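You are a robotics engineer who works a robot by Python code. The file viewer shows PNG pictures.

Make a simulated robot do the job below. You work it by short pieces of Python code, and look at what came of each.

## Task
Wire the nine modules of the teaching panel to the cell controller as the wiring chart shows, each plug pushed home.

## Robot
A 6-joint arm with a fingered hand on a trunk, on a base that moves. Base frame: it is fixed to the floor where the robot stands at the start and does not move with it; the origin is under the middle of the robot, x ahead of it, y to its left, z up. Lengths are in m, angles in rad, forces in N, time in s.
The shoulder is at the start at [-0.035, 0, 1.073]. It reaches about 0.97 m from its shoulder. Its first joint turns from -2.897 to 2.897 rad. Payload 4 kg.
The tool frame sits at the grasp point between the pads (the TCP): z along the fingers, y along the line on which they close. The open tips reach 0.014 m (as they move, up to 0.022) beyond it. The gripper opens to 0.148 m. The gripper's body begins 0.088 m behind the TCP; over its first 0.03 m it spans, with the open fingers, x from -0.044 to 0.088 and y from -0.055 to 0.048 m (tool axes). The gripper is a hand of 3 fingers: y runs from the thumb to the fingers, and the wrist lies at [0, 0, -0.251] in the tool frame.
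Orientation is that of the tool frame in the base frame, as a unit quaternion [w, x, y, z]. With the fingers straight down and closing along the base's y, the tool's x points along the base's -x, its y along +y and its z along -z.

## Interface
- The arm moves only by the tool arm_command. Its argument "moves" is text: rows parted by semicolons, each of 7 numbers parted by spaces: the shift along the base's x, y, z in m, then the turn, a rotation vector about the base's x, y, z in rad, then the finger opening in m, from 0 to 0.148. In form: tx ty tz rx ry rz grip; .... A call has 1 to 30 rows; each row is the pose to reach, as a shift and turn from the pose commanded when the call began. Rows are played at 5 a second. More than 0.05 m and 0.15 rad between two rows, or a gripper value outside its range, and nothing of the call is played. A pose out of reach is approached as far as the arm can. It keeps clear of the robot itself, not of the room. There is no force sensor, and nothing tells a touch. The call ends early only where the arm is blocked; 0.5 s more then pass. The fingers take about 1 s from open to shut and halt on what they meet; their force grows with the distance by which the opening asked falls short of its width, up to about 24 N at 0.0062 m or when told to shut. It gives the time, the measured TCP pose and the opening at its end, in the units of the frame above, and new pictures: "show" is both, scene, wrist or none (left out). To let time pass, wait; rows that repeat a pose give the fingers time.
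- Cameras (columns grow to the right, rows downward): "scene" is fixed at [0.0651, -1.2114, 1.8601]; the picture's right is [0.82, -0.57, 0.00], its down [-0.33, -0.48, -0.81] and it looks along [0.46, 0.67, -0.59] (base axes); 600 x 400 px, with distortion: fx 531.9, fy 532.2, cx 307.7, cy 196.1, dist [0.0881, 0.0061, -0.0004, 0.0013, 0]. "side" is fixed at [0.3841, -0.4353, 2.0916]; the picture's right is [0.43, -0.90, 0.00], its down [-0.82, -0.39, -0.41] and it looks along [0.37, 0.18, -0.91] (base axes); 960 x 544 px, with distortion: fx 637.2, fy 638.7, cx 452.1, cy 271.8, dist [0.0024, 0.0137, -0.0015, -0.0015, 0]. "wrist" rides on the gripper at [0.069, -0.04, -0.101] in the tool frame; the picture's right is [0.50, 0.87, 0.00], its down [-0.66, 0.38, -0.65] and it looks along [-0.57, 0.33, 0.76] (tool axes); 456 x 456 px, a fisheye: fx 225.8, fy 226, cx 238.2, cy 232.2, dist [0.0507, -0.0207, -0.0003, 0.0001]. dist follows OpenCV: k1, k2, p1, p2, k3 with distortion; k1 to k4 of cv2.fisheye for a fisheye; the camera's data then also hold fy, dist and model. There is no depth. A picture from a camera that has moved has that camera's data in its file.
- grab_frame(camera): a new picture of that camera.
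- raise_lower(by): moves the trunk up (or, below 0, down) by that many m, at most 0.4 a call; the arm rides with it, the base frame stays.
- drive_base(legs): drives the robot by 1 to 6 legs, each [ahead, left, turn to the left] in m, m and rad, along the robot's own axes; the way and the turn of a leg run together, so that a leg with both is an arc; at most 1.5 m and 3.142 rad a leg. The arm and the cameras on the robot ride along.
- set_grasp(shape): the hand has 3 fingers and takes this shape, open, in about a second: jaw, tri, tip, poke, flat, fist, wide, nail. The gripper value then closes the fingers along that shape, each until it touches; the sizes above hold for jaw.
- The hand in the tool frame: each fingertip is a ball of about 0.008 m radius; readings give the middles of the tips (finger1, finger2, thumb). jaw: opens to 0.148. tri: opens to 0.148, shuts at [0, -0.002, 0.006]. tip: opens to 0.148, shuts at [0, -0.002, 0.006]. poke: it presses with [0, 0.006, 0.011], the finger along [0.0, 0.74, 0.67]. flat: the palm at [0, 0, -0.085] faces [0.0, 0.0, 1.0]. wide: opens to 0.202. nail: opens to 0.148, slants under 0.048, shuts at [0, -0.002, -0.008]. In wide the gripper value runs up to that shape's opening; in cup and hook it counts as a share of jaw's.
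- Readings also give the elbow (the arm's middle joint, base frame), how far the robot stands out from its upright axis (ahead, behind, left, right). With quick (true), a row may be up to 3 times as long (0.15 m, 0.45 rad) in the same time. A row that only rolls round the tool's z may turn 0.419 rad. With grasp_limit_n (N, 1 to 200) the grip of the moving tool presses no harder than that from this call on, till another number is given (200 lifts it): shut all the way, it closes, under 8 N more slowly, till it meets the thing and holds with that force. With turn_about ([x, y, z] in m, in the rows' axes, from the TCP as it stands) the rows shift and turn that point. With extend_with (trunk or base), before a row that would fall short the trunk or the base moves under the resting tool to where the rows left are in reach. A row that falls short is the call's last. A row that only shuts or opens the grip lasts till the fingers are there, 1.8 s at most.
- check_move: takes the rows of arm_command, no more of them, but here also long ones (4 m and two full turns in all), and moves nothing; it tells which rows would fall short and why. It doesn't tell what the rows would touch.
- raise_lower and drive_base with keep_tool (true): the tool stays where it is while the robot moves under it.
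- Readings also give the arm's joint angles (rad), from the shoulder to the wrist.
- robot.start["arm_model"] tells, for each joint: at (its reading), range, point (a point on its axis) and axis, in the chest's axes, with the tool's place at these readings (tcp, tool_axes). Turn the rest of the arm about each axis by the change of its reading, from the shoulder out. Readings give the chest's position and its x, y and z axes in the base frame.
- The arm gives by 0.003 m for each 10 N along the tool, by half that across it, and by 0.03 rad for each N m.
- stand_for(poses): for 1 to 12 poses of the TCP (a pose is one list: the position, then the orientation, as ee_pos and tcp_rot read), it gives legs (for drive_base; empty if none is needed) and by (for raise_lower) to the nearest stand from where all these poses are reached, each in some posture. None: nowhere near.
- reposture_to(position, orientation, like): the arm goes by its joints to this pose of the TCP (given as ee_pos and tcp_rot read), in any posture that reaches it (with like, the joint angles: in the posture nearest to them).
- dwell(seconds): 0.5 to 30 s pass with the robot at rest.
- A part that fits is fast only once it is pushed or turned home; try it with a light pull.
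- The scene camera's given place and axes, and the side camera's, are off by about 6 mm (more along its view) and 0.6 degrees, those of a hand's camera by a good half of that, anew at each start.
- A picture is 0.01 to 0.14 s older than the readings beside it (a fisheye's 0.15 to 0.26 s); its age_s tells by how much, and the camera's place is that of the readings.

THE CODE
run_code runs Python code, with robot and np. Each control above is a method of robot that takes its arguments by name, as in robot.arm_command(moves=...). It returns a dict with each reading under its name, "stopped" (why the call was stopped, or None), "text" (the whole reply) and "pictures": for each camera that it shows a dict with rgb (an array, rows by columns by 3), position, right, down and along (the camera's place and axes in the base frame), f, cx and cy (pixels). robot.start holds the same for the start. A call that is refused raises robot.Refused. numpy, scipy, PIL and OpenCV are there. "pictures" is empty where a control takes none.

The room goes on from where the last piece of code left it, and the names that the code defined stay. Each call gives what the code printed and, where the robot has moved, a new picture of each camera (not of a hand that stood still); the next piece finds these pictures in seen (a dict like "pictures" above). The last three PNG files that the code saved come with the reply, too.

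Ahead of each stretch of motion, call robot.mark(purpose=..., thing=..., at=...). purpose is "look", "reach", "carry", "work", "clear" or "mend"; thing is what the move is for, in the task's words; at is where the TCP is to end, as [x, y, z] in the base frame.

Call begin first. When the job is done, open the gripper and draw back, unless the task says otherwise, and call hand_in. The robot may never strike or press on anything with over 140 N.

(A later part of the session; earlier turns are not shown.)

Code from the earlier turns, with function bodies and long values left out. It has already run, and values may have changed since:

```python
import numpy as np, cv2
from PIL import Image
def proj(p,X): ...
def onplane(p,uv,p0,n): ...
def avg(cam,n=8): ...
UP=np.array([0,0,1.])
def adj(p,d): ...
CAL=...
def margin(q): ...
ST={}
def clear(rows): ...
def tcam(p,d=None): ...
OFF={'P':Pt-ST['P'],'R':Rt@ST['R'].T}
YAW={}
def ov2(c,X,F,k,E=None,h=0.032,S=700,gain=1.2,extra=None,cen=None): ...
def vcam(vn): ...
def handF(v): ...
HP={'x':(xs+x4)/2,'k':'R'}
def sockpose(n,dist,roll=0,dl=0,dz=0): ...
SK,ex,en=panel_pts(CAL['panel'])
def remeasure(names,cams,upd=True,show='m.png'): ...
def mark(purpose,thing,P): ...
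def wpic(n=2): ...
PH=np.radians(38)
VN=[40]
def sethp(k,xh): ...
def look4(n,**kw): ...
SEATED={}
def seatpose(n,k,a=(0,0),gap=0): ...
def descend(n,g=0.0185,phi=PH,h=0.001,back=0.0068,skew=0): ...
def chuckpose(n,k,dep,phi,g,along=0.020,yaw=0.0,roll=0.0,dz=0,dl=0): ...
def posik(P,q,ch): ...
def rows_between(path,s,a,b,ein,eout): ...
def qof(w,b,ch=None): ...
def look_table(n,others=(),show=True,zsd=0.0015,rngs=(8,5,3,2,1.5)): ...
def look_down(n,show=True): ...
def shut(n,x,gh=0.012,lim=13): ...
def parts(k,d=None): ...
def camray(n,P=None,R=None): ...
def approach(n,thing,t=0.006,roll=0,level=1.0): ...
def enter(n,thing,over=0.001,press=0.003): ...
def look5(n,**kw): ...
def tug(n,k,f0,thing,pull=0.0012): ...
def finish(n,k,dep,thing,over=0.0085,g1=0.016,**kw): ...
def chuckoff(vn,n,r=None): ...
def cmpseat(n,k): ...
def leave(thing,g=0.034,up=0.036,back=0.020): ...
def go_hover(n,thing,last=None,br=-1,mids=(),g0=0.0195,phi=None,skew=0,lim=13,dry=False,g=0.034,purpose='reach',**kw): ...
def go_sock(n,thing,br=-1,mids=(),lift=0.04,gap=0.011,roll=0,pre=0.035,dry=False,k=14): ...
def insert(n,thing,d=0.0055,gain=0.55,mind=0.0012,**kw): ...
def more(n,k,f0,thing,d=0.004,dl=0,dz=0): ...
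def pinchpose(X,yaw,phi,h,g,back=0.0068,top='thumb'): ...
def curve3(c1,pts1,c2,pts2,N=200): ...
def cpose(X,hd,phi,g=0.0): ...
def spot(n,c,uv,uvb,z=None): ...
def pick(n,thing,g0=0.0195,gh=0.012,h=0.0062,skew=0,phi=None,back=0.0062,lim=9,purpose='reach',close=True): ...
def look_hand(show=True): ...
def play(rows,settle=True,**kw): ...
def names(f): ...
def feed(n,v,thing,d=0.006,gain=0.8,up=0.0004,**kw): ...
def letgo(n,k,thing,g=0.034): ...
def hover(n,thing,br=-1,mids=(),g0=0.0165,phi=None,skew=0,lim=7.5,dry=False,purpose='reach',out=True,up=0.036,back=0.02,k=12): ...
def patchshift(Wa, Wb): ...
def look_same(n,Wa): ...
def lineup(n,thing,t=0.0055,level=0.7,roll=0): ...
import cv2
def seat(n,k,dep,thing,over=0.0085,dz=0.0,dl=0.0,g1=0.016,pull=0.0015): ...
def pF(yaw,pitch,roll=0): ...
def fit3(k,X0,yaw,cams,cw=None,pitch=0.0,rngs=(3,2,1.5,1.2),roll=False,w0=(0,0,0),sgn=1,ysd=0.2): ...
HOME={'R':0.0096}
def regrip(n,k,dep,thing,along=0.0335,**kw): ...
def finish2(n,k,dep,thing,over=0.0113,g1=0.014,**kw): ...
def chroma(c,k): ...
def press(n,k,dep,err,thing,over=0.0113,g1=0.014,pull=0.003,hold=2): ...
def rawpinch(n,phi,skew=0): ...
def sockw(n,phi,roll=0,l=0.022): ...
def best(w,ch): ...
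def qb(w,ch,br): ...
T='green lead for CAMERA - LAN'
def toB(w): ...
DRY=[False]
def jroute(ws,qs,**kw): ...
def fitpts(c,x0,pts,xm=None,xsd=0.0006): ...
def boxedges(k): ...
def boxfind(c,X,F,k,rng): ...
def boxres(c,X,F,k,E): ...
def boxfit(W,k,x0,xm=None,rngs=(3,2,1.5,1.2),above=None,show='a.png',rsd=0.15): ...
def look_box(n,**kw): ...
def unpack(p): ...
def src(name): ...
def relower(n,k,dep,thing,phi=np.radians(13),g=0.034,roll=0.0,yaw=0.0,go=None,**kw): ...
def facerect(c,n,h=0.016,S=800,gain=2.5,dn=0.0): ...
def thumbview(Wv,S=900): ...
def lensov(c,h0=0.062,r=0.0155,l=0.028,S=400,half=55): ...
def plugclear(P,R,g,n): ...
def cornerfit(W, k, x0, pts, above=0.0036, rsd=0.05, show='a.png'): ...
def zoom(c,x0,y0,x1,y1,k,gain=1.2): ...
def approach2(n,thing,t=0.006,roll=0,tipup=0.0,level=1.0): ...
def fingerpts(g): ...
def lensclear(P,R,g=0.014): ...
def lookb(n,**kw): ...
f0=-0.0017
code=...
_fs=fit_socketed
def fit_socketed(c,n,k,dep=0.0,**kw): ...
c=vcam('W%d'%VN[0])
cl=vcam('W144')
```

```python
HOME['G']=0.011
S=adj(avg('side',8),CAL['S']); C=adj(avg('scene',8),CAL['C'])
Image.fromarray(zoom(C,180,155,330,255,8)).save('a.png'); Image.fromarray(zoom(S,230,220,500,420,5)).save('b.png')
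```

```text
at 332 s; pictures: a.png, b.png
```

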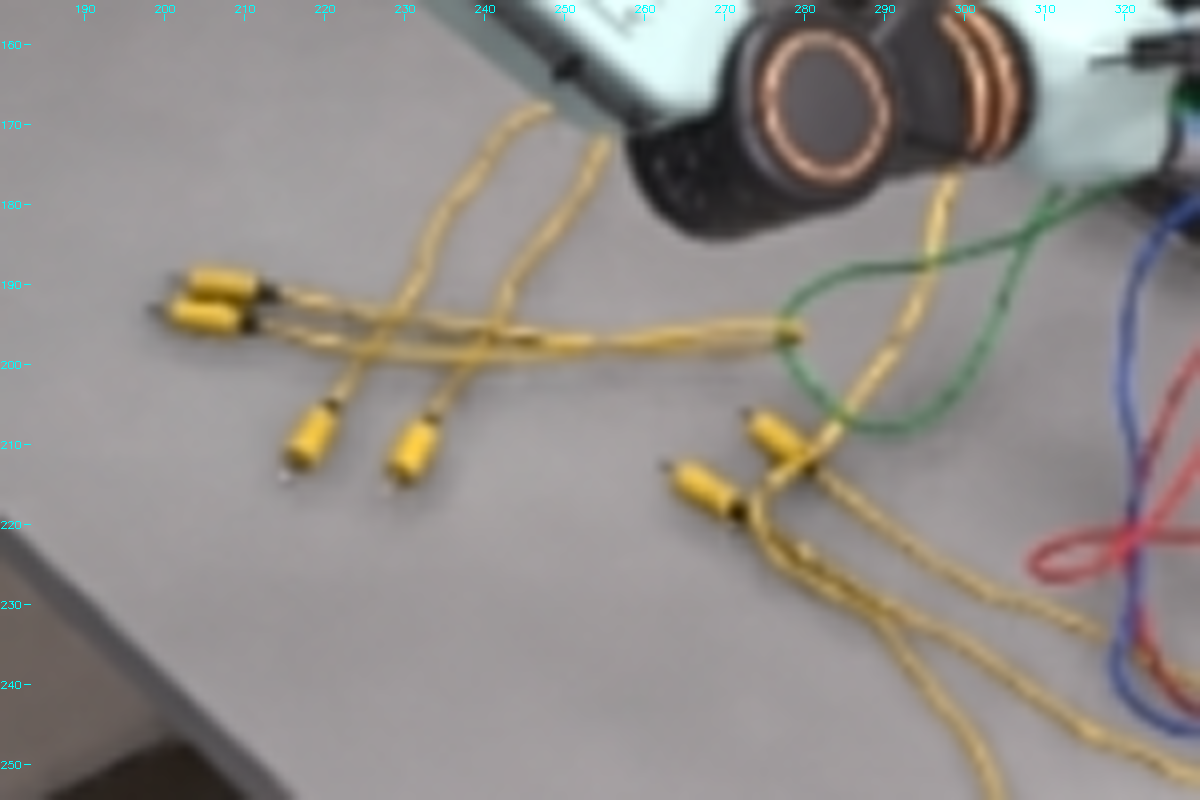

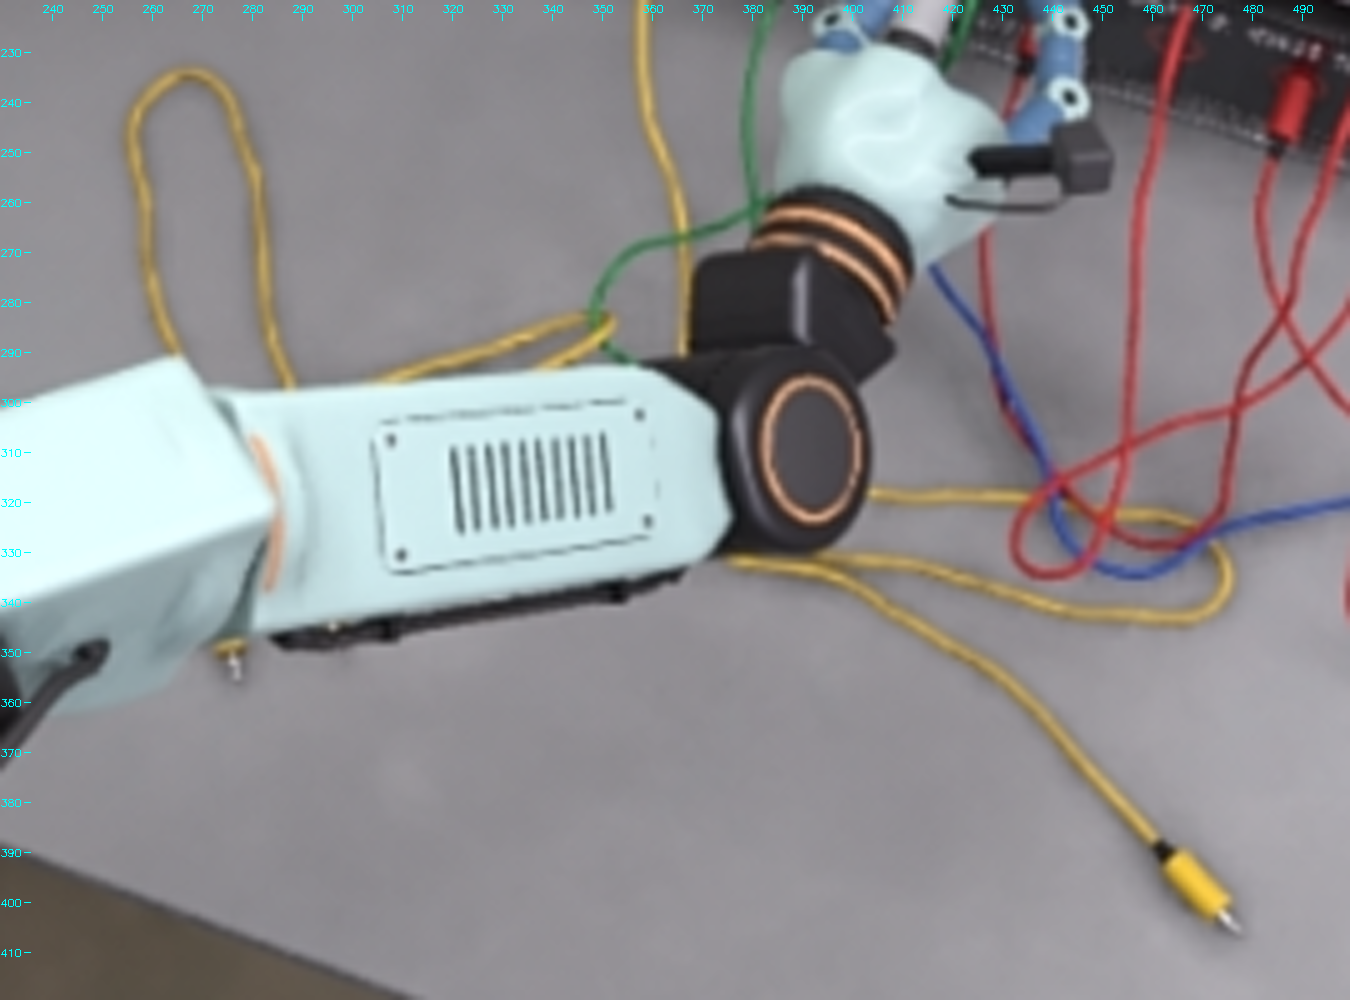

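```python
def toT(c,uv,z=0.827): return onplane(c,np.array(uv,float).reshape(-1,2),np.array([0,0,z]),UP)
ref=toT(C,[(218.2,209.2),(231.2,211)]); bias=(CAL['Y2b']+CAL['Y2a'])/2-ref.mean(0); print('scene bias',bias)
for n,uv,uvb in (('Y1a',(207.3,190.2),(213,190.9)),('Y1b',(205,194),(210.7,194.7))):
    P_=toT(C,[uv,uvb]); CAL[n]=P_[0]+bias; CAL[n][2]=0.8271; YAW[n]=np.arctan2(*(P_[0]-P_[1])[1::-1]); print(n,CAL[n],np.degrees(YAW[n]))
a=np.array([np.cos(YAW['Y1b']),np.sin(YAW['Y1b']),0]); l=np.cross(UP,a); d=CAL['Y1a']-CAL['Y1b']; print('a rel b along %.1f left %.1f'%(d@a*1e3,d@l*1e3))
print('hook',toT(S,[(351,284)],0.824))
for n in ('Y1a','Y1b'):
    for br in (1,-1):
        q=qof(pinchpose(CAL[n],YAW[n],PH,0.003,0.0165),br); print(n,br,np.round(q,2),'%.2f'%margin(q))
sethp('Y',np.r_[0,0.0025,0.0125,np.radians([38,0,0])])
for n in ('IN1','IN2','IN3','GOALB','GUARD','GOALA','STOP'):
    for br in (1,-1):
        s=''
        for roll in (-55,-25,0,20):
            P_,R_=sockpose(n,0,np.radians(roll)); q=qof((P_,R_,0.01),br); q2=qof(chuckpose(n,'Y',0.009,np.radians(13),0.03,along=0.0335,roll=np.radians(roll)),br)
            s+=' | r%d m%.2f/%.2f q6 %.2f/%.2f q5 %.1f/%.1f'%(roll,margin(q),margin(q2),q[5],q2[5],q[4],q2[4])
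        print(n,br,s)
```

```text
scene bias [-0.0008  0.0003  0.0001]
Y1a [0.6003 0.1824 0.8271] 133.6580800660298
Y1b [0.5846 0.1669 0.8271] 133.7588697130132
a rel b along 0.3 left -22.1
hook [[ 0.7708 -0.0092  0.824 ]]
Y1a 1 [0.13 0.85 0.   1.46 0.53 1.47 0.38] 0.53
Y1a -1 [ 0.13  0.85  0.    1.46 -2.61 -1.47 -2.76] 0.24
Y1b 1 [0.16 0.82 0.   1.52 0.52 1.45 0.34] 0.55
Y1b -1 [ 0.16  0.82  0.    1.52 -2.63 -1.45 -2.8 ] 0.20
IN1 1  | r-55 m0.94/0.17 q6 0.96/1.14 q5 -1.9/-2.7 | r-25 m0.85/0.04 q6 0.56/1.03 q5 -2.0/-2.8 | r0 m0.18/-0.12 q6 0.27/0.99 q5 -2.7/-3.0 | r20 m0.28/-0.26 q6 0.35/1.00 q5 2.6/-3.1
IN1 -1  | r-55 m1.05/0.79 q6 -0.96/-1.14 q5 1.2/0.4 | r-25 m0.94/0.47 q6 -0.56/-1.03 q5 1.1/0.3 | r0 m0.26/-0.05 q6 -0.27/-0.99 q5 0.5/0.2 | r20 m0.66/0.18 q6 -0.35/-1.00 q5 -0.6/0.0
IN2 1  | r-55 m0.82/0.05 q6 0.92/1.14 q5 -2.0/-2.8 | r-25 m0.69/-0.09 q6 0.50/1.03 q5 -2.2/-3.0 | r0 m-0.17/-0.26 q6 0.26/0.99 q5 -3.0/-3.1 | r20 m0.51/-0.16 q6 0.40/1.01 q5 2.4/3.0
IN2 -1  | r-55 m0.97/0.75 q6 -0.92/-1.14 q5 1.1/0.3 | r-25 m0.89/0.40 q6 -0.50/-1.03 q5 1.0/0.2 | r0 m-0.03/-0.11 q6 -0.26/-0.99 q5 0.1/0.0 | r20 m0.84/0.25 q6 -0.40/-1.01 q5 -0.8/-0.1
IN3 1  | r-55 m0.71/-0.07 q6 0.87/1.13 q5 -2.2/-2.9 | r-25 m0.51/-0.22 q6 0.45/1.02 q5 -2.4/-3.1 | r0 m-0.02/-0.17 q6 0.26/0.99 q5 2.9/3.0 | r20 m0.72/-0.03 q6 0.45/1.01 q5 2.1/2.9
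IN3 -1  | r-55 m0.92/0.74 q6 -0.87/-1.13 q5 1.0/0.2 | r-25 m0.87/0.33 q6 -0.45/-1.02 q5 0.8/0.1 | r0 m0.05/-0.10 q6 -0.26/-0.99 q5 -0.3/-0.1 | r20 m0.90/0.32 q6 -0.45/-1.01 q5 -1.0/-0.2
GOALB 1  | r-55 m0.61/-0.21 q6 0.64/0.91 q5 -2.3/3.1 | r-25 m0.48/-0.02 q6 0.16/0.81 q5 -2.4/2.9 | r0 m1.00/0.19 q6 0.26/0.80 q5 1.5/2.7 | r20 m1.08/0.33 q6 0.56/0.84 q5 1.4/2.5
GOALB -1  | r-55 m0.87/0.72 q6 -0.64/-0.91 q5 0.9/-0.1 | r-25 m0.92/0.13 q6 -0.16/-0.81 q5 0.8/-0.3 | r0 m1.00/0.16 q6 -0.26/-0.80 q5 -1.7/-0.5 | r20 m1.08/0.60 q6 -0.56/-0.84 q5 -1.7/-0.6
GUARD 1  | r-55 m0.78/-0.15 q6 0.74/0.94 q5 -2.1/-3.0 | r-25 m0.84/-0.24 q6 0.28/0.82 q5 -2.0/3.1 | r0 m0.92/-0.03 q6 0.13/0.80 q5 1.7/2.9 | r20 m0.97/0.12 q6 0.44/0.83 q5 1.6/2.7
GUARD -1  | r-55 m0.87/0.67 q6 -0.74/-0.94 q5 1.1/0.1 | r-25 m0.89/0.28 q6 -0.28/-0.82 q5 1.1/-0.0 | r0 m0.92/0.01 q6 -0.13/-0.80 q5 -1.4/-0.2 | r20 m0.97/0.45 q6 -0.44/-0.83 q5 -1.6/-0.4
GOALA 1  | r-55 m0.93/0.05 q6 0.83/0.97 q5 -1.9/-2.8 | r-25 m0.90/-0.10 q6 0.40/0.84 q5 -1.8/-3.0 | r0 m-0.26/-0.26 q6 0.04/0.80 q5 -3.1/3.1 | r20 m0.90/-0.10 q6 0.32/0.82 q5 1.8/3.0
GOALA -1  | r-55 m0.93/0.67 q6 -0.83/-0.97 q5 1.2/0.3 | r-25 m0.90/0.42 q6 -0.40/-0.84 q5 1.3/0.2 | r0 m-0.10/-0.14 q6 -0.04/-0.80 q5 0.0/-0.0 | r20 m0.90/0.31 q6 -0.32/-0.82 q5 -1.4/-0.2
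STOP 1  | r-55 m1.03/0.24 q6 0.93/0.99 q5 -1.8/-2.6 | r-25 m0.96/0.11 q6 0.52/0.85 q5 -1.6/-2.7 | r0 m0.92/-0.07 q6 0.14/0.80 q5 -1.8/-2.9 | r20 m0.83/-0.24 q6 0.19/0.81 q5 2.0/-3.1
STOP -1  | r-55 m1.03/0.72 q6 -0.93/-0.99 q5 1.4/0.5 | r-25 m0.96/0.56 q6 -0.52/-0.85 q5 1.5/0.4 | r0 m0.92/0.01 q6 -0.14/-0.80 q5 1.4/0.2 | r20 m0.89/0.16 q6 -0.19/-0.81 q5 -1.1/0.0
at 332 s; pictures: none, as the robot has not moved
```

```python
def boxov(c,n,boxes,S_=500,half=22,gain=1.3):
    uv0=proj(c,SK[n]+UP*0.05-en*0.01)[0]; im=np.clip(np.asarray(c['rgb'],np.float32)*gain,0,255).astype(np.uint8); k=S_/(2*half)
    M=np.array([[k,0,-(uv0[0]-half)*k],[0,k,-(uv0[1]-half)*k]]); im=cv2.warpAffine(im,M,(S_,S_),flags=cv2.INTER_CUBIC)
    for b in boxes:
        if len(b)==5:
            x0,x1,z0,z1,l=np.array(b)*1e-3; cs=[(x0,z0),(x1,z0),(x1,z1),(x0,z1),(x0,z0)]; Pq=np.vstack([np.linspace(p,q,8) for p,q in zip(cs[:-1],cs[1:])])
        else:
            x0,z0,r,l=np.array(b)*1e-3; t=np.linspace(0,2*np.pi,32); Pq=np.c_[x0+r*np.cos(t),z0+r*np.sin(t)]
        for ll,col in ((0,(0,255,255)),(l,(255,0,255))):
            for u in proj(c,SK[n]+Pq[:,:1]*ex+Pq[:,1:]*UP-en*ll): cv2.circle(im,tuple(np.round(M@np.r_[u,1]).astype(int).tolist()),1,col,-1)
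    return im
OB={'GOALB':[(-24,-16,56,80,20),(16,24,56,80,20)],'GUARD':[(-22,22,58,78,15)],'STOP':[(0,68,16,22)]}
c1=vcam('W1')
Image.fromarray(np.vstack([np.hstack([boxov(c,n,OB[n],S_=420,half=h) for c,h in ((S,26),(C,22),(c1,24))]) for n in OB])).save('a.png')
```

```text
at 332 s; pictures: a.png
```

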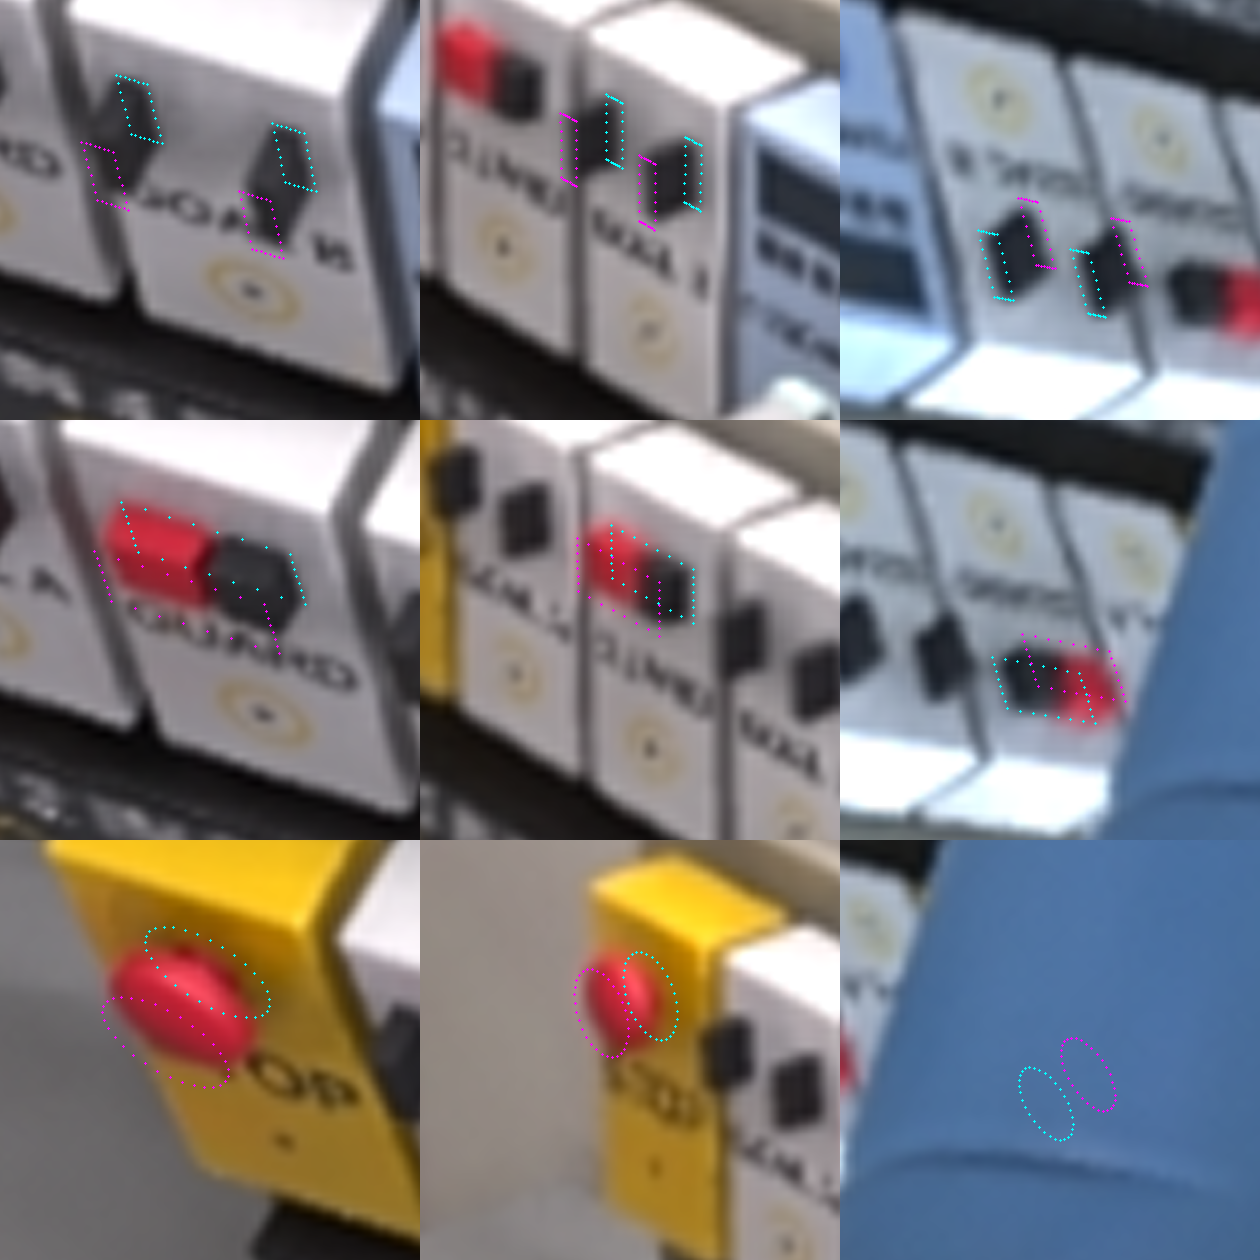

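```python
T='yellow lead for GOAL B - IN 2'
DRY[0]=True; rows=hover('Y1a',T,br=1,mids=[(0.76,0.0,1.01)],g0=0.0165,skew=5,lim=7.5,dry=True); DRY[0]=False
c_=clear(rows); print(np.round(c_[:,:2],3).T)
if c_[3:,1].min()>0.04 and c_[:,0].min()>0.015:
    hover('Y1a',T,br=1,mids=[(0.76,0.0,1.01)],g0=0.0165,skew=5,lim=7.5)
    print(look_table('Y1a'))
    W=wpic(); Image.fromarray(zoom(W,140,110,340,310,4,1.1)).save('b.png')
```

```text
rows 21 clear [0.019 0.033 0.282 0.458] margin 0.38 min|q6| 0.81 end q [0.14 0.87 0.   1.33 0.47 1.6  0.38]
[[0.49 0.71 0.   1.53 2.28 0.81 0.62]
 [0.51 0.62 0.   1.6  2.23 0.81 0.67]
 [0.58 0.53 0.   1.67 1.35 1.23 0.54]
 [0.14 0.81 0.   1.34 0.47 1.65 0.4 ]
 [0.14 0.87 0.   1.33 0.47 1.6  0.38]]
[(0.908, -0.129, 1.019), (0.888, -0.122, 1.038), (0.868, -0.103, 1.035), (0.849, -0.085, 1.031), (0.83, -0.067, 1.026), (0.812, -0.049, 1.022), (0.794, -0.032, 1.018), (0.777, -0.016, 1.014), (0.76, 0.0, 1.008), (0.745, 0.018, 0.997), (0.73, 0.035, 0.984), (0.716, 0.051, 0.972), (0.703, 0.067, 0.96), (0.689, 0.083, 0.949), (0.677, 0.098, 0.938), (0.664, 0.112, 0.927), (0.652, 0.127, 0.917), (0.64, 0.14, 0.906), (0.629, 0.154, 0.893), (0.624, 0.16, 0.87), (0.624, 0.16, 0.857)]
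elev [13, 14, 16, 17, 19, 21, 23, 26, 28, 30, 32, 34, 35, 36, 37, 38, 39, 39, 38, 38, 38]
[[0.172 0.19  0.186 0.181 0.177 0.173 0.17  0.167 0.162 0.153 0.142 0.13  0.118 0.107 0.097 0.087 0.077 0.067 0.054 0.032 0.019]
 [0.033 0.052 0.07  0.088 0.105 0.12  0.135 0.149 0.163 0.17  0.17  0.169 0.17  0.17  0.172 0.164 0.145 0.128 0.112 0.106 0.106]]
rows 21 clear [0.019 0.033 0.282 0.458] margin 0.38 min|q6| 0.81 end q [0.14 0.87 0.   1.33 0.47 1.6  0.38]
t 336.7 err [-0.1  0.5 -1.6] [ 4. -1.  2.] gap 0.0172 tips [[13.5, 8.0, 6.3], [-14.2, 7.1, 5.9], [0.1, -15.7, 6.3]] q [0.14, 0.87, 0.0, 1.34, 0.47, 1.6, 0.38]
W155 sd [3. 3. 3. 6. 6. 6.] {} med 0.00
true-cmd mm [-1.3  0.1 -0.7] mrad [ 4.7 -1.7  1.6]
W155 Y1a shift [ 1.  -0.4 -2.4] yaw 131.6 (was 133.7) sd [1.1 0.3 1.1 9.3] med 0.15 90
(array([0.6013, 0.182 , 0.8247]), np.float64(2.296133652231555))
at 337 s; pictures: scene, wrist, side, a.png, b.png
```

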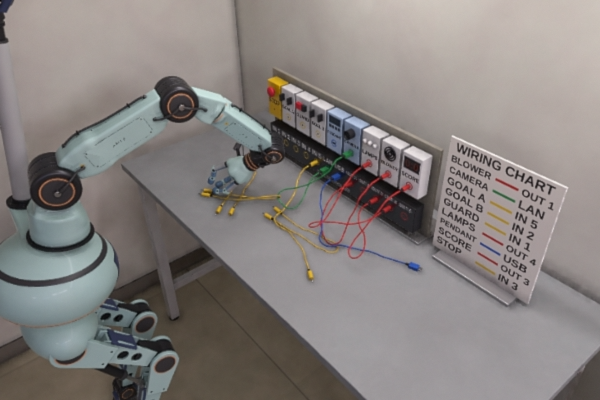

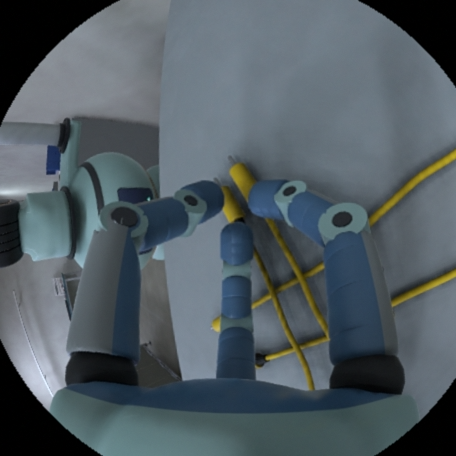

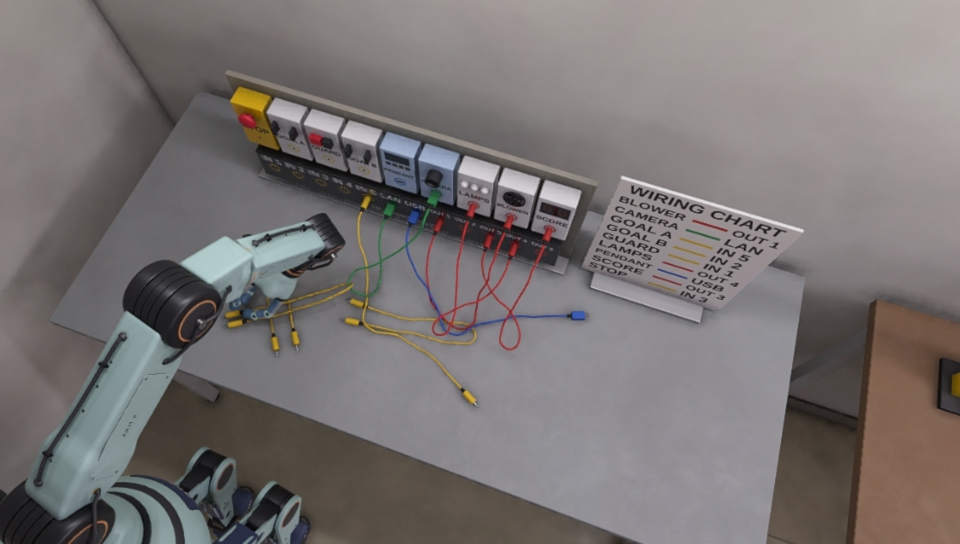

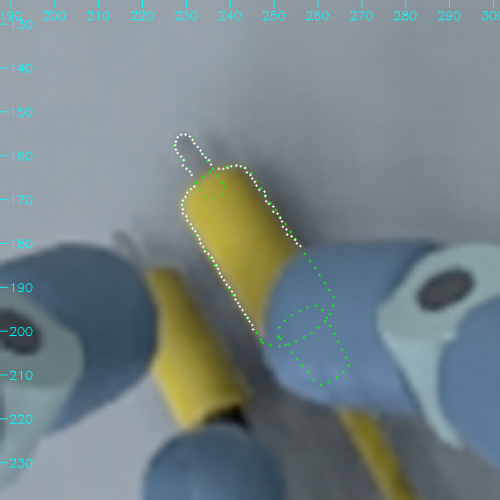

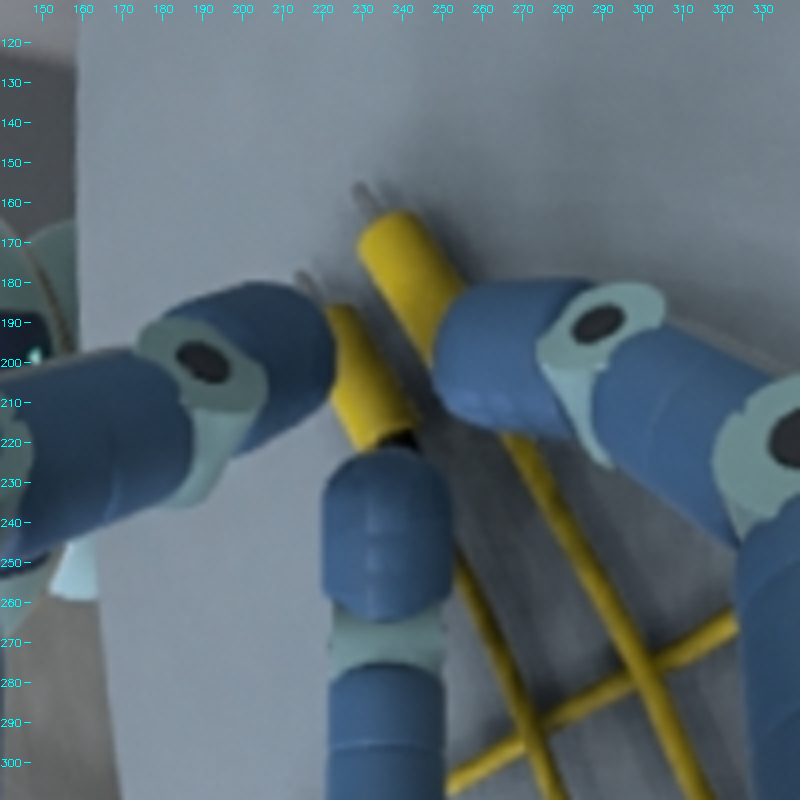

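```python
S=adj(avg('side',8),CAL['S']); cw=vcam('W%d'%VN[0]); wa=(CAL['Y1a'].copy(),YAW['Y1a'])
CAL['Y1a'][2]=0.8271
for cams in ([S],[cw]):
    remeasure(['Y1a','Y1b','Y2a','Y2b'],cams,upd=False,show='a.png' if cams[0] is S else 'b.png')
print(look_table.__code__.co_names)
X,F,E,v=fit_socketed(S,'CAMERA','G',dep=0.0115,rngs=(2,1.5,1.2)); X,F,E,v=fit_socketed(S,'LAN','G',dep=0.0115,rngs=(2,1.5,1.2)); X,F,E,v=fit_socketed(S,'USB','B',dep=0.008,rngs=(2,1.5,1.2))
```

```text
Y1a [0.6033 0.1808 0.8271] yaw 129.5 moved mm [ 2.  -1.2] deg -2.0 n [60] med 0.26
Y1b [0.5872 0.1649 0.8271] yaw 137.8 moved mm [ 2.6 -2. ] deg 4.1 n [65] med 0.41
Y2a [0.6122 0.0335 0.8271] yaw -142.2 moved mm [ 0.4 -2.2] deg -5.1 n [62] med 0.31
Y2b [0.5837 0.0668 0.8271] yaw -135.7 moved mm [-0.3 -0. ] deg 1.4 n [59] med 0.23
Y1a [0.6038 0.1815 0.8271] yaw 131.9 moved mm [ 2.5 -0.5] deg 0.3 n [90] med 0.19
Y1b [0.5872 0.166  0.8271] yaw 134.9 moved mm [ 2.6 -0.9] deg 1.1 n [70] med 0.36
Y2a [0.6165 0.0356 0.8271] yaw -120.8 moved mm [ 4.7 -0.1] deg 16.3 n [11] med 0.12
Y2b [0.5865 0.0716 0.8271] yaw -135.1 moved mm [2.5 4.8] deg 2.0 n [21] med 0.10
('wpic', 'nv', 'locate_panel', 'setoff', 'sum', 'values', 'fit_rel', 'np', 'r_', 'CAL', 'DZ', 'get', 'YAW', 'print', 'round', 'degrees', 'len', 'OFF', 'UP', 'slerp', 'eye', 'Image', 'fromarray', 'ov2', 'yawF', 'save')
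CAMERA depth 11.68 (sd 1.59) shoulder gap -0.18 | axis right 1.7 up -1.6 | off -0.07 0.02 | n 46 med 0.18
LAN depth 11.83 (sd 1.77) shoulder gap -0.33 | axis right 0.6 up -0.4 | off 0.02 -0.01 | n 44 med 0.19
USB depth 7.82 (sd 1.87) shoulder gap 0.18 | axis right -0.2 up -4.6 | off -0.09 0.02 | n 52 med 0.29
at 337 s; pictures: a.png, b.png
```

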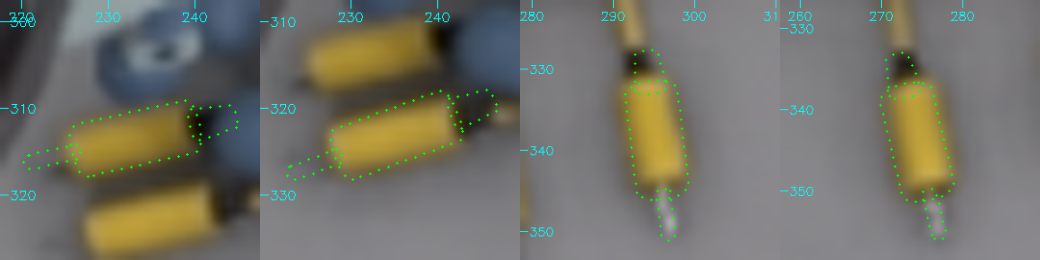

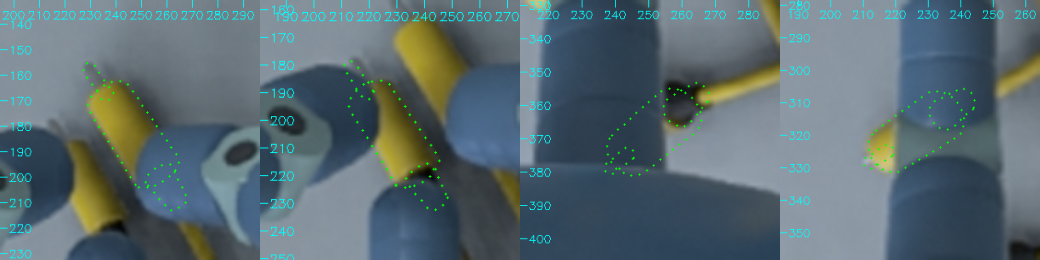

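```python
print(OFF)
CAL['Y1a']=np.array([0.6030,0.1816,0.8262]); YAW['Y1a']=np.radians(131.7); CAL['Y1b']=np.array([0.5872,0.1655,0.8271]); YAW['Y1b']=np.radians(135.5)
a=np.array([np.cos(YAW['Y1a']),np.sin(YAW['Y1a']),0]); rt=-np.cross(UP,a); sk_=np.radians(6)
rows=descend('Y1a',g=0.0165,h=0.003,skew=sk_,phi=PH,back=0.0068); Fp=rows[-1]
rows=[(rows[0][0]+rt*0.002,Fp[1],Fp[2])]+[(Fp[0]+UP*h_+rt*o_,Fp[1],Fp[2]) for h_,o_ in ((0.014,0.0025),(0.008,0.003),(0.004,0.0055),(0,0.006))]
mark('reach',T,rows[-1][0]); play(rows); robot.grab_frame(camera='wrist')
YAW['Y1a']+=np.radians(3); x,d,ne=look_down('Y1a')
```

```text
{'P': array([-0.0013,  0.0001,  0.0017]), 'R': array([[ 1.    , -0.0008, -0.0008],
       [ 0.0008,  1.    , -0.0023],
       [ 0.0008,  0.0023,  1.    ]])}
t 338.4 err [ 0.3 -0.6  2.1] [-2.  4.  1.] gap 0.0161 tips [[13.0, 3.6, 5.7], [-15.9, 3.9, 4.3], [0.1, -15.7, 6.3]] q [0.11, 0.88, 0.0, 1.39, 0.49, 1.52, 0.38]
grip fit [-0.5  0.6 13.8] [38.3 -7.7 -0.4] pivot [-1.3  4.1  9.4] n 79 med 0.18
tips mid rel. plug: along -9.0 left -0.3 above 3.0
at 338 s; pictures: scene, wrist, side, d.png
```

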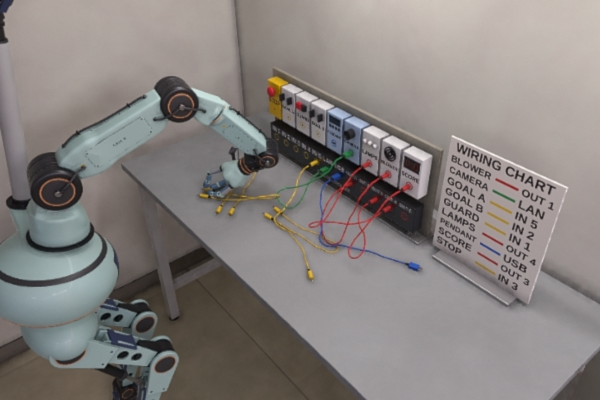

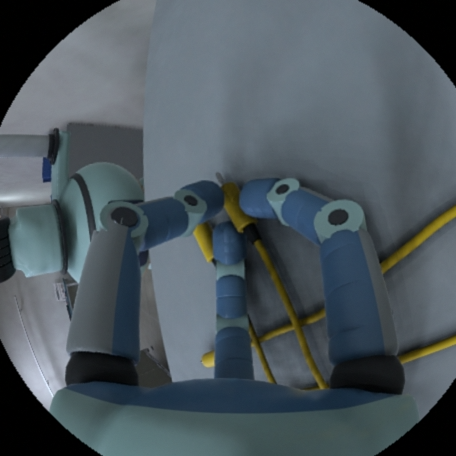

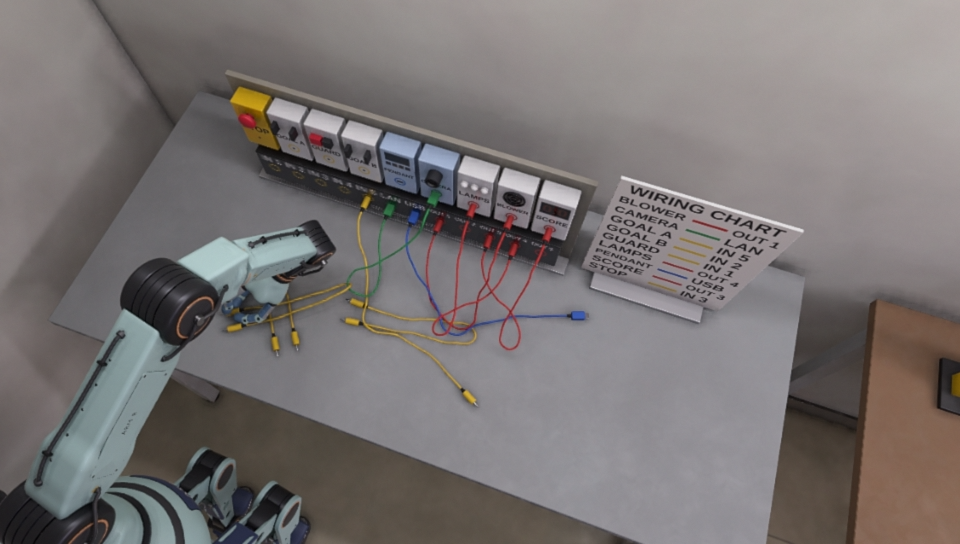

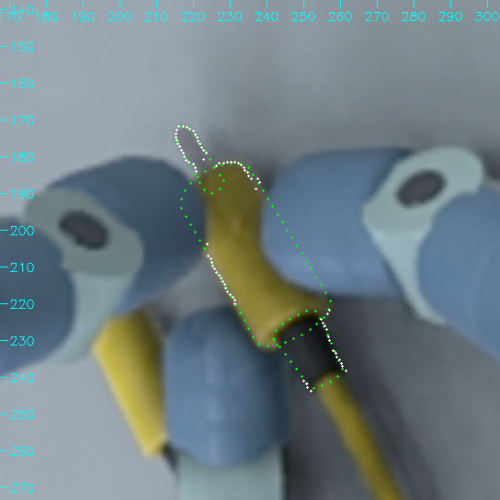

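```python
shut('Y1a',x,0.0105,7.5); x2=x.copy(); x2[:3]+=[0,0.002,0.0005]; x2[4]*=0.7; sethp('Y',x2)
DRY[0]=True; rows=go_sock('GOALB',T,br=1,mids=[(0.73,0.11,0.97)],lift=0.04,gap=0.013,dry=True); DRY[0]=False
print(np.round(clear(rows)[:,:2],3).T); print([tuple(np.round(r_[0],2).tolist()) for r_ in rows])
W=wpic(); Image.fromarray(ov2(tcam(W),HP['x'][:3],handF(HP['x'][3:]),'Y',np.zeros((0,3)),S=600,h=0.036,gain=1.3)).save('a.png')
```

```text
t 339.1 err [ 0.   0.2 -0.2] [-2.  4.  1.] gap 0.016 tips [[11.1, 1.9, 4.1], [-13.2, 2.3, 4.4], [-0.1, -10.8, 2.6]] q [0.11, 0.88, 0.0, 1.39, 0.49, 1.52, 0.38]
rows 20 clear [0.011 0.028 0.39  0.437] margin 0.46 min|q6| 0.38 end q [0.25 0.48 0.   1.58 1.43 0.38 1.47]
elev [38, 39, 41, 43, 45, 46, 47, 47, 47, 47, 47, 46, 45, 44, 43, 41, 40, 39, 39, 38]
[[0.11 0.88 0.   1.39 0.49 1.52 0.38]
 [0.11 0.8  0.   1.41 0.49 1.57 0.4 ]
 [0.33 0.41 0.   1.77 1.04 0.98 0.85]
 [0.28 0.41 0.   1.72 1.58 0.4  1.3 ]
 [0.25 0.48 0.   1.58 1.43 0.38 1.47]]
[[0.011 0.038 0.05  0.06  0.07  0.081 0.091 0.102 0.114 0.125 0.133 0.139 0.144 0.15  0.156 0.161 0.167 0.173 0.175 0.175]
 [0.117 0.123 0.137 0.151 0.166 0.168 0.162 0.157 0.153 0.149 0.145 0.14  0.135 0.131 0.118 0.102 0.085 0.066 0.042 0.028]]
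[(0.61, 0.18, 0.85), (0.62, 0.18, 0.87), (0.63, 0.17, 0.89), (0.64, 0.16, 0.9), (0.66, 0.15, 0.91), (0.67, 0.15, 0.92), (0.68, 0.14, 0.93), (0.69, 0.13, 0.94), (0.71, 0.12, 0.95), (0.72, 0.11, 0.96), (0.74, 0.1, 0.97), (0.75, 0.09, 0.98), (0.77, 0.08, 0.98), (0.79, 0.07, 0.99), (0.8, 0.06, 0.99), (0.82, 0.05, 1.0), (0.84, 0.03, 1.01), (0.86, 0.02, 1.01), (0.88, 0.02, 1.01), (0.9, 0.02, 1.01)]
at 339 s; pictures: scene, wrist, side, a.png
```

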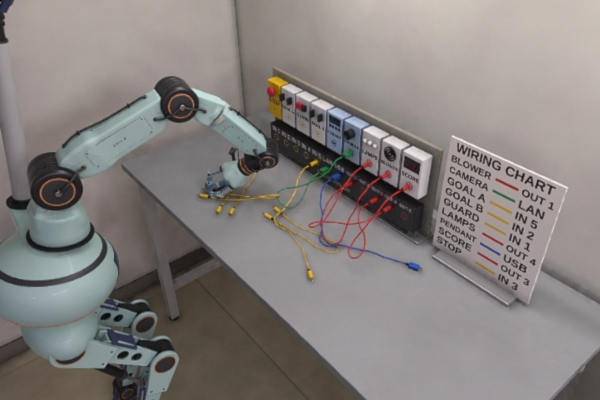

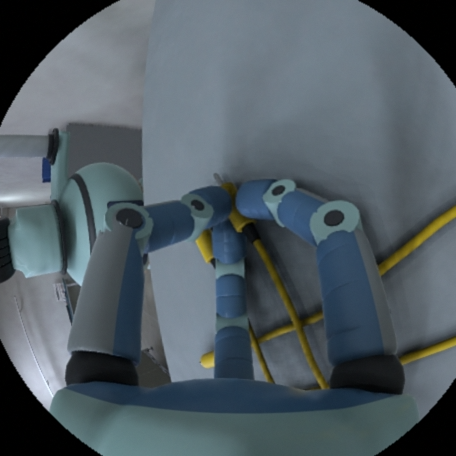

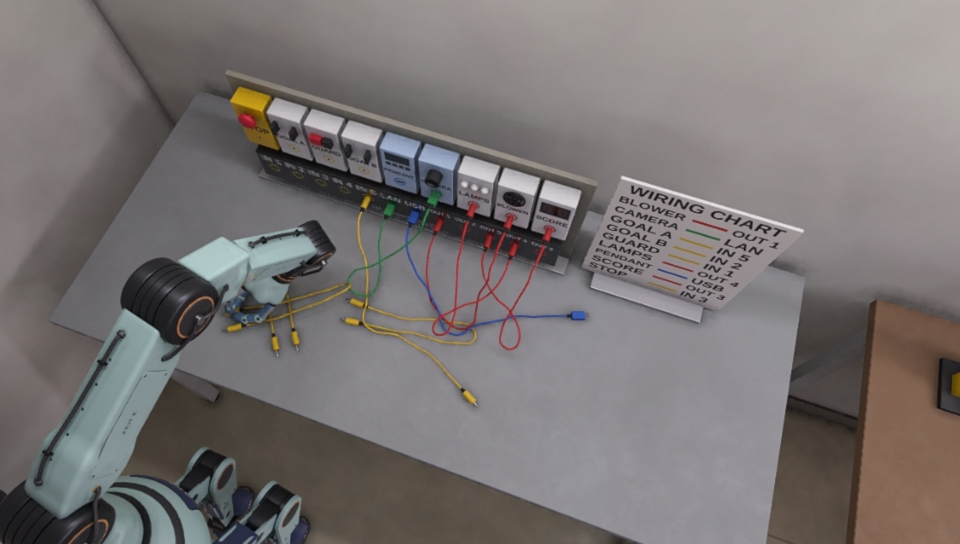

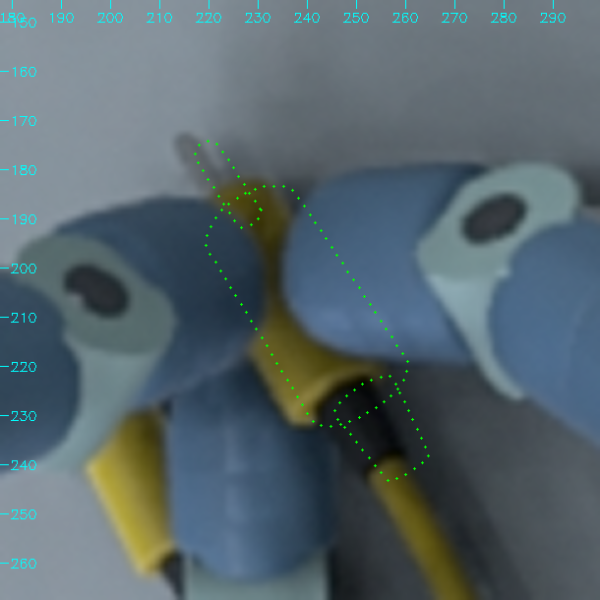

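```python
go_sock('GOALB',T,br=1,mids=[(0.73,0.11,0.97)],lift=0.04,gap=0.013)
e=look4('GOALB'); print(e)
```

```text
rows 20 clear [0.011 0.028 0.39  0.437] margin 0.46 min|q6| 0.38 end q [0.25 0.48 0.   1.58 1.43 0.38 1.47]
elev [38, 39, 41, 43, 45, 46, 47, 47, 47, 47, 47, 46, 45, 44, 43, 41, 40, 39, 39, 38]
t 343.5 err [-0.7 -2.1 -1.4] [1. 4. 1.] gap 0.0148 tips [[10.9, 2.6, 4.4], [-12.4, 1.9, 4.8], [-0.4, -8.8, 2.7]] q [0.26, 0.48, 0.0, 1.59, 1.43, 0.39, 1.47]
true-cmd mm [-9.  -2.3 -1.6] mrad [-1.9  9.1  0.1]
centre [-0.4  0.9 14. ] pitch/yaw/roll [40.7 -3.1 -0.4] sd [0.4 0.3 0.7 1.4 0.8 0.1] pinch [-0.7  4.6  9.7] tip [  1.1 -16.7  34.5] n [16, 0, 35] med 0.15
tip: gap 21.14 right 1.97 up -1.15 mm | axis right -2.2 up 1.7 roll 0.2 deg
tips mid rel. plug: along -8.1 left -0.1 above 5.1
[ 0.0211  0.002  -0.0011]
at 343 s; pictures: scene, wrist, side, a.png
```

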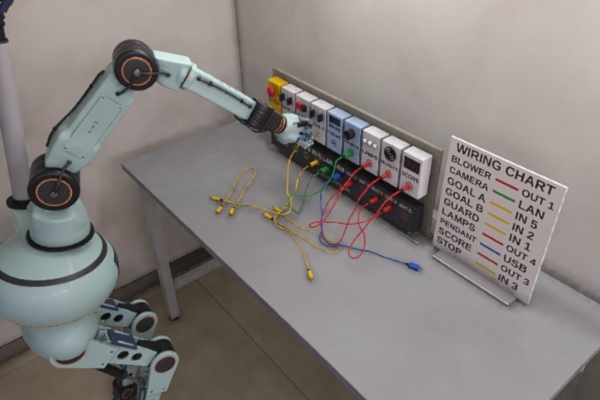

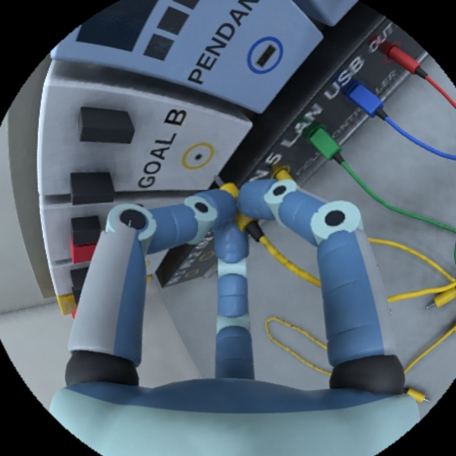

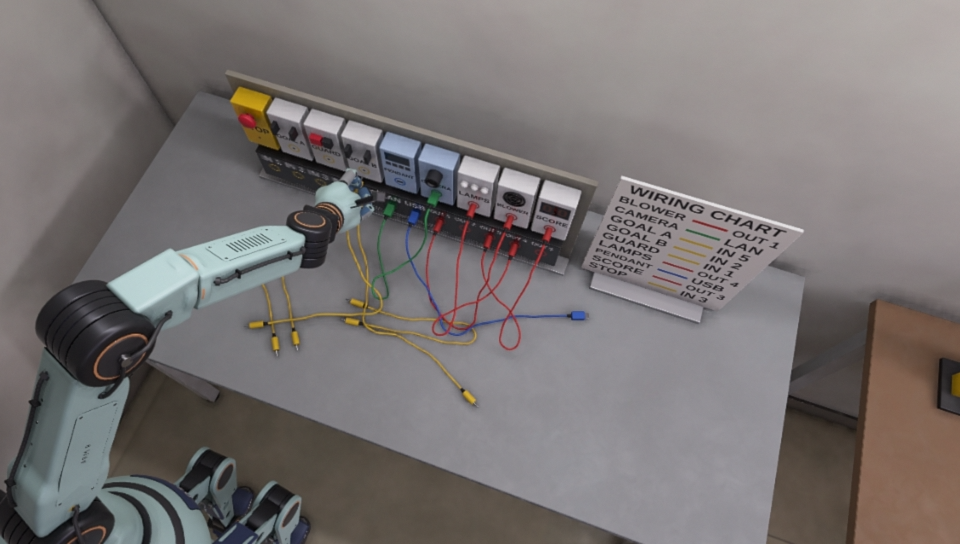

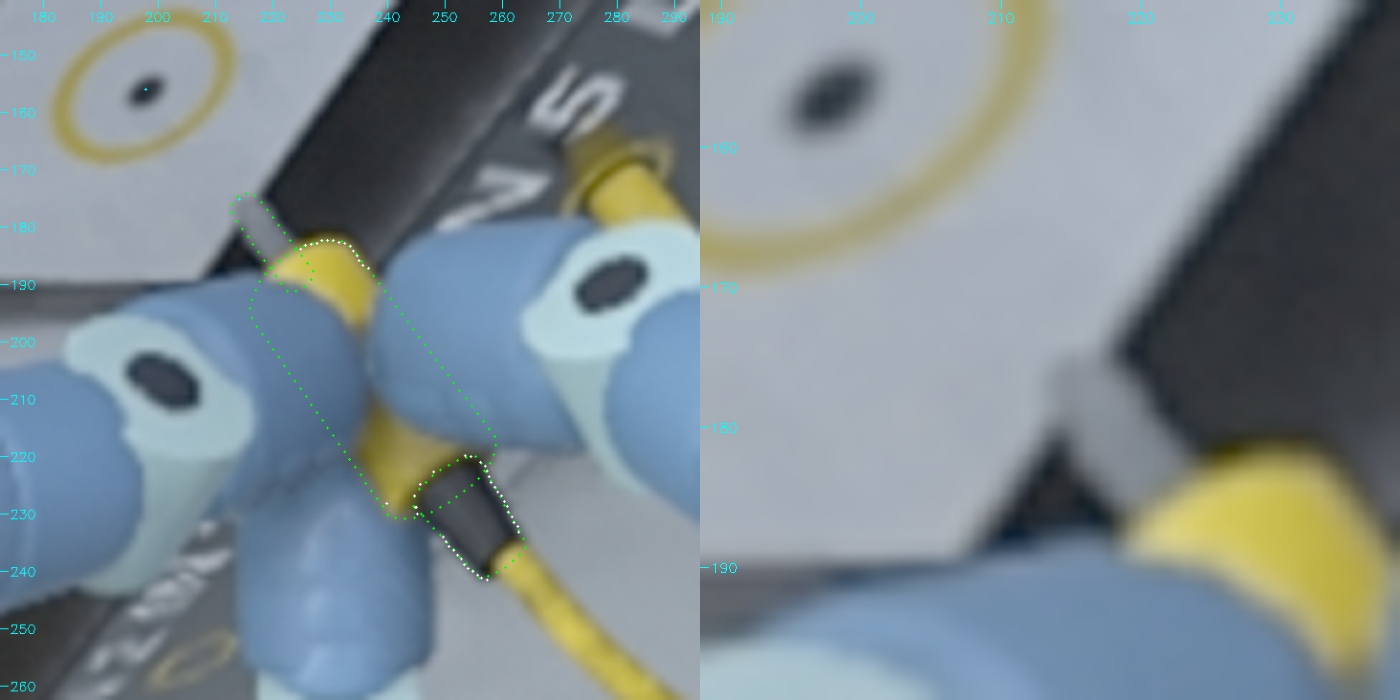

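```python
def fresh(t=0.5):
    r=robot.dwell(seconds=t); ST['r']=r; robot.grab_frame(camera='wrist'); return r
fresh(); e=look4('GOALB')
if e[0]<0.017 and np.abs(e[1:]).max()<0.006:
    s,e=lineup('GOALB',T,t=0.0055,level=0.6)
```

```text
true-cmd mm [-1.8 -2.2 -0.7] mrad [-4.   3.9 -0.5]
centre [-0.4  0.9 14. ] pitch/yaw/roll [40.7 -3.2 -0.4] sd [0.4 0.3 0.8 1.5 0.9 0.1] pinch [-0.7  4.6  9.6] tip [  1.1 -16.7  34.4] n [18, 0, 29] med 0.13
tip: gap 14.04 right 2.69 up -0.15 mm | axis right -2.2 up 1.9 roll 0.0 deg
tips mid rel. plug: along -8.0 left -0.1 above 5.1
t 344.7 err [-0.5 -0.6 -0.2] [-5.  3.  3.] gap 0.0148 tips [[10.9, 2.6, 4.4], [-12.4, 1.9, 4.8], [-0.4, -8.8, 2.7]] q [0.24, 0.49, 0.0, 1.53, 1.27, 0.36, 1.65]
true-cmd mm [-4.7 -2.2 -0.9] mrad [-5.3  2.9  4.3]
plug shift px (np.float64(-0.4), np.float64(-0.6), 0.688)
tip: gap 5.99 right 2.18 up 3.50 mm | axis right -1.1 up 0.8 roll -0.1 deg
along ray 6.8 across [-2.1  0.9 -1. ]
at 345 s; pictures: scene, wrist, side, a.png
```

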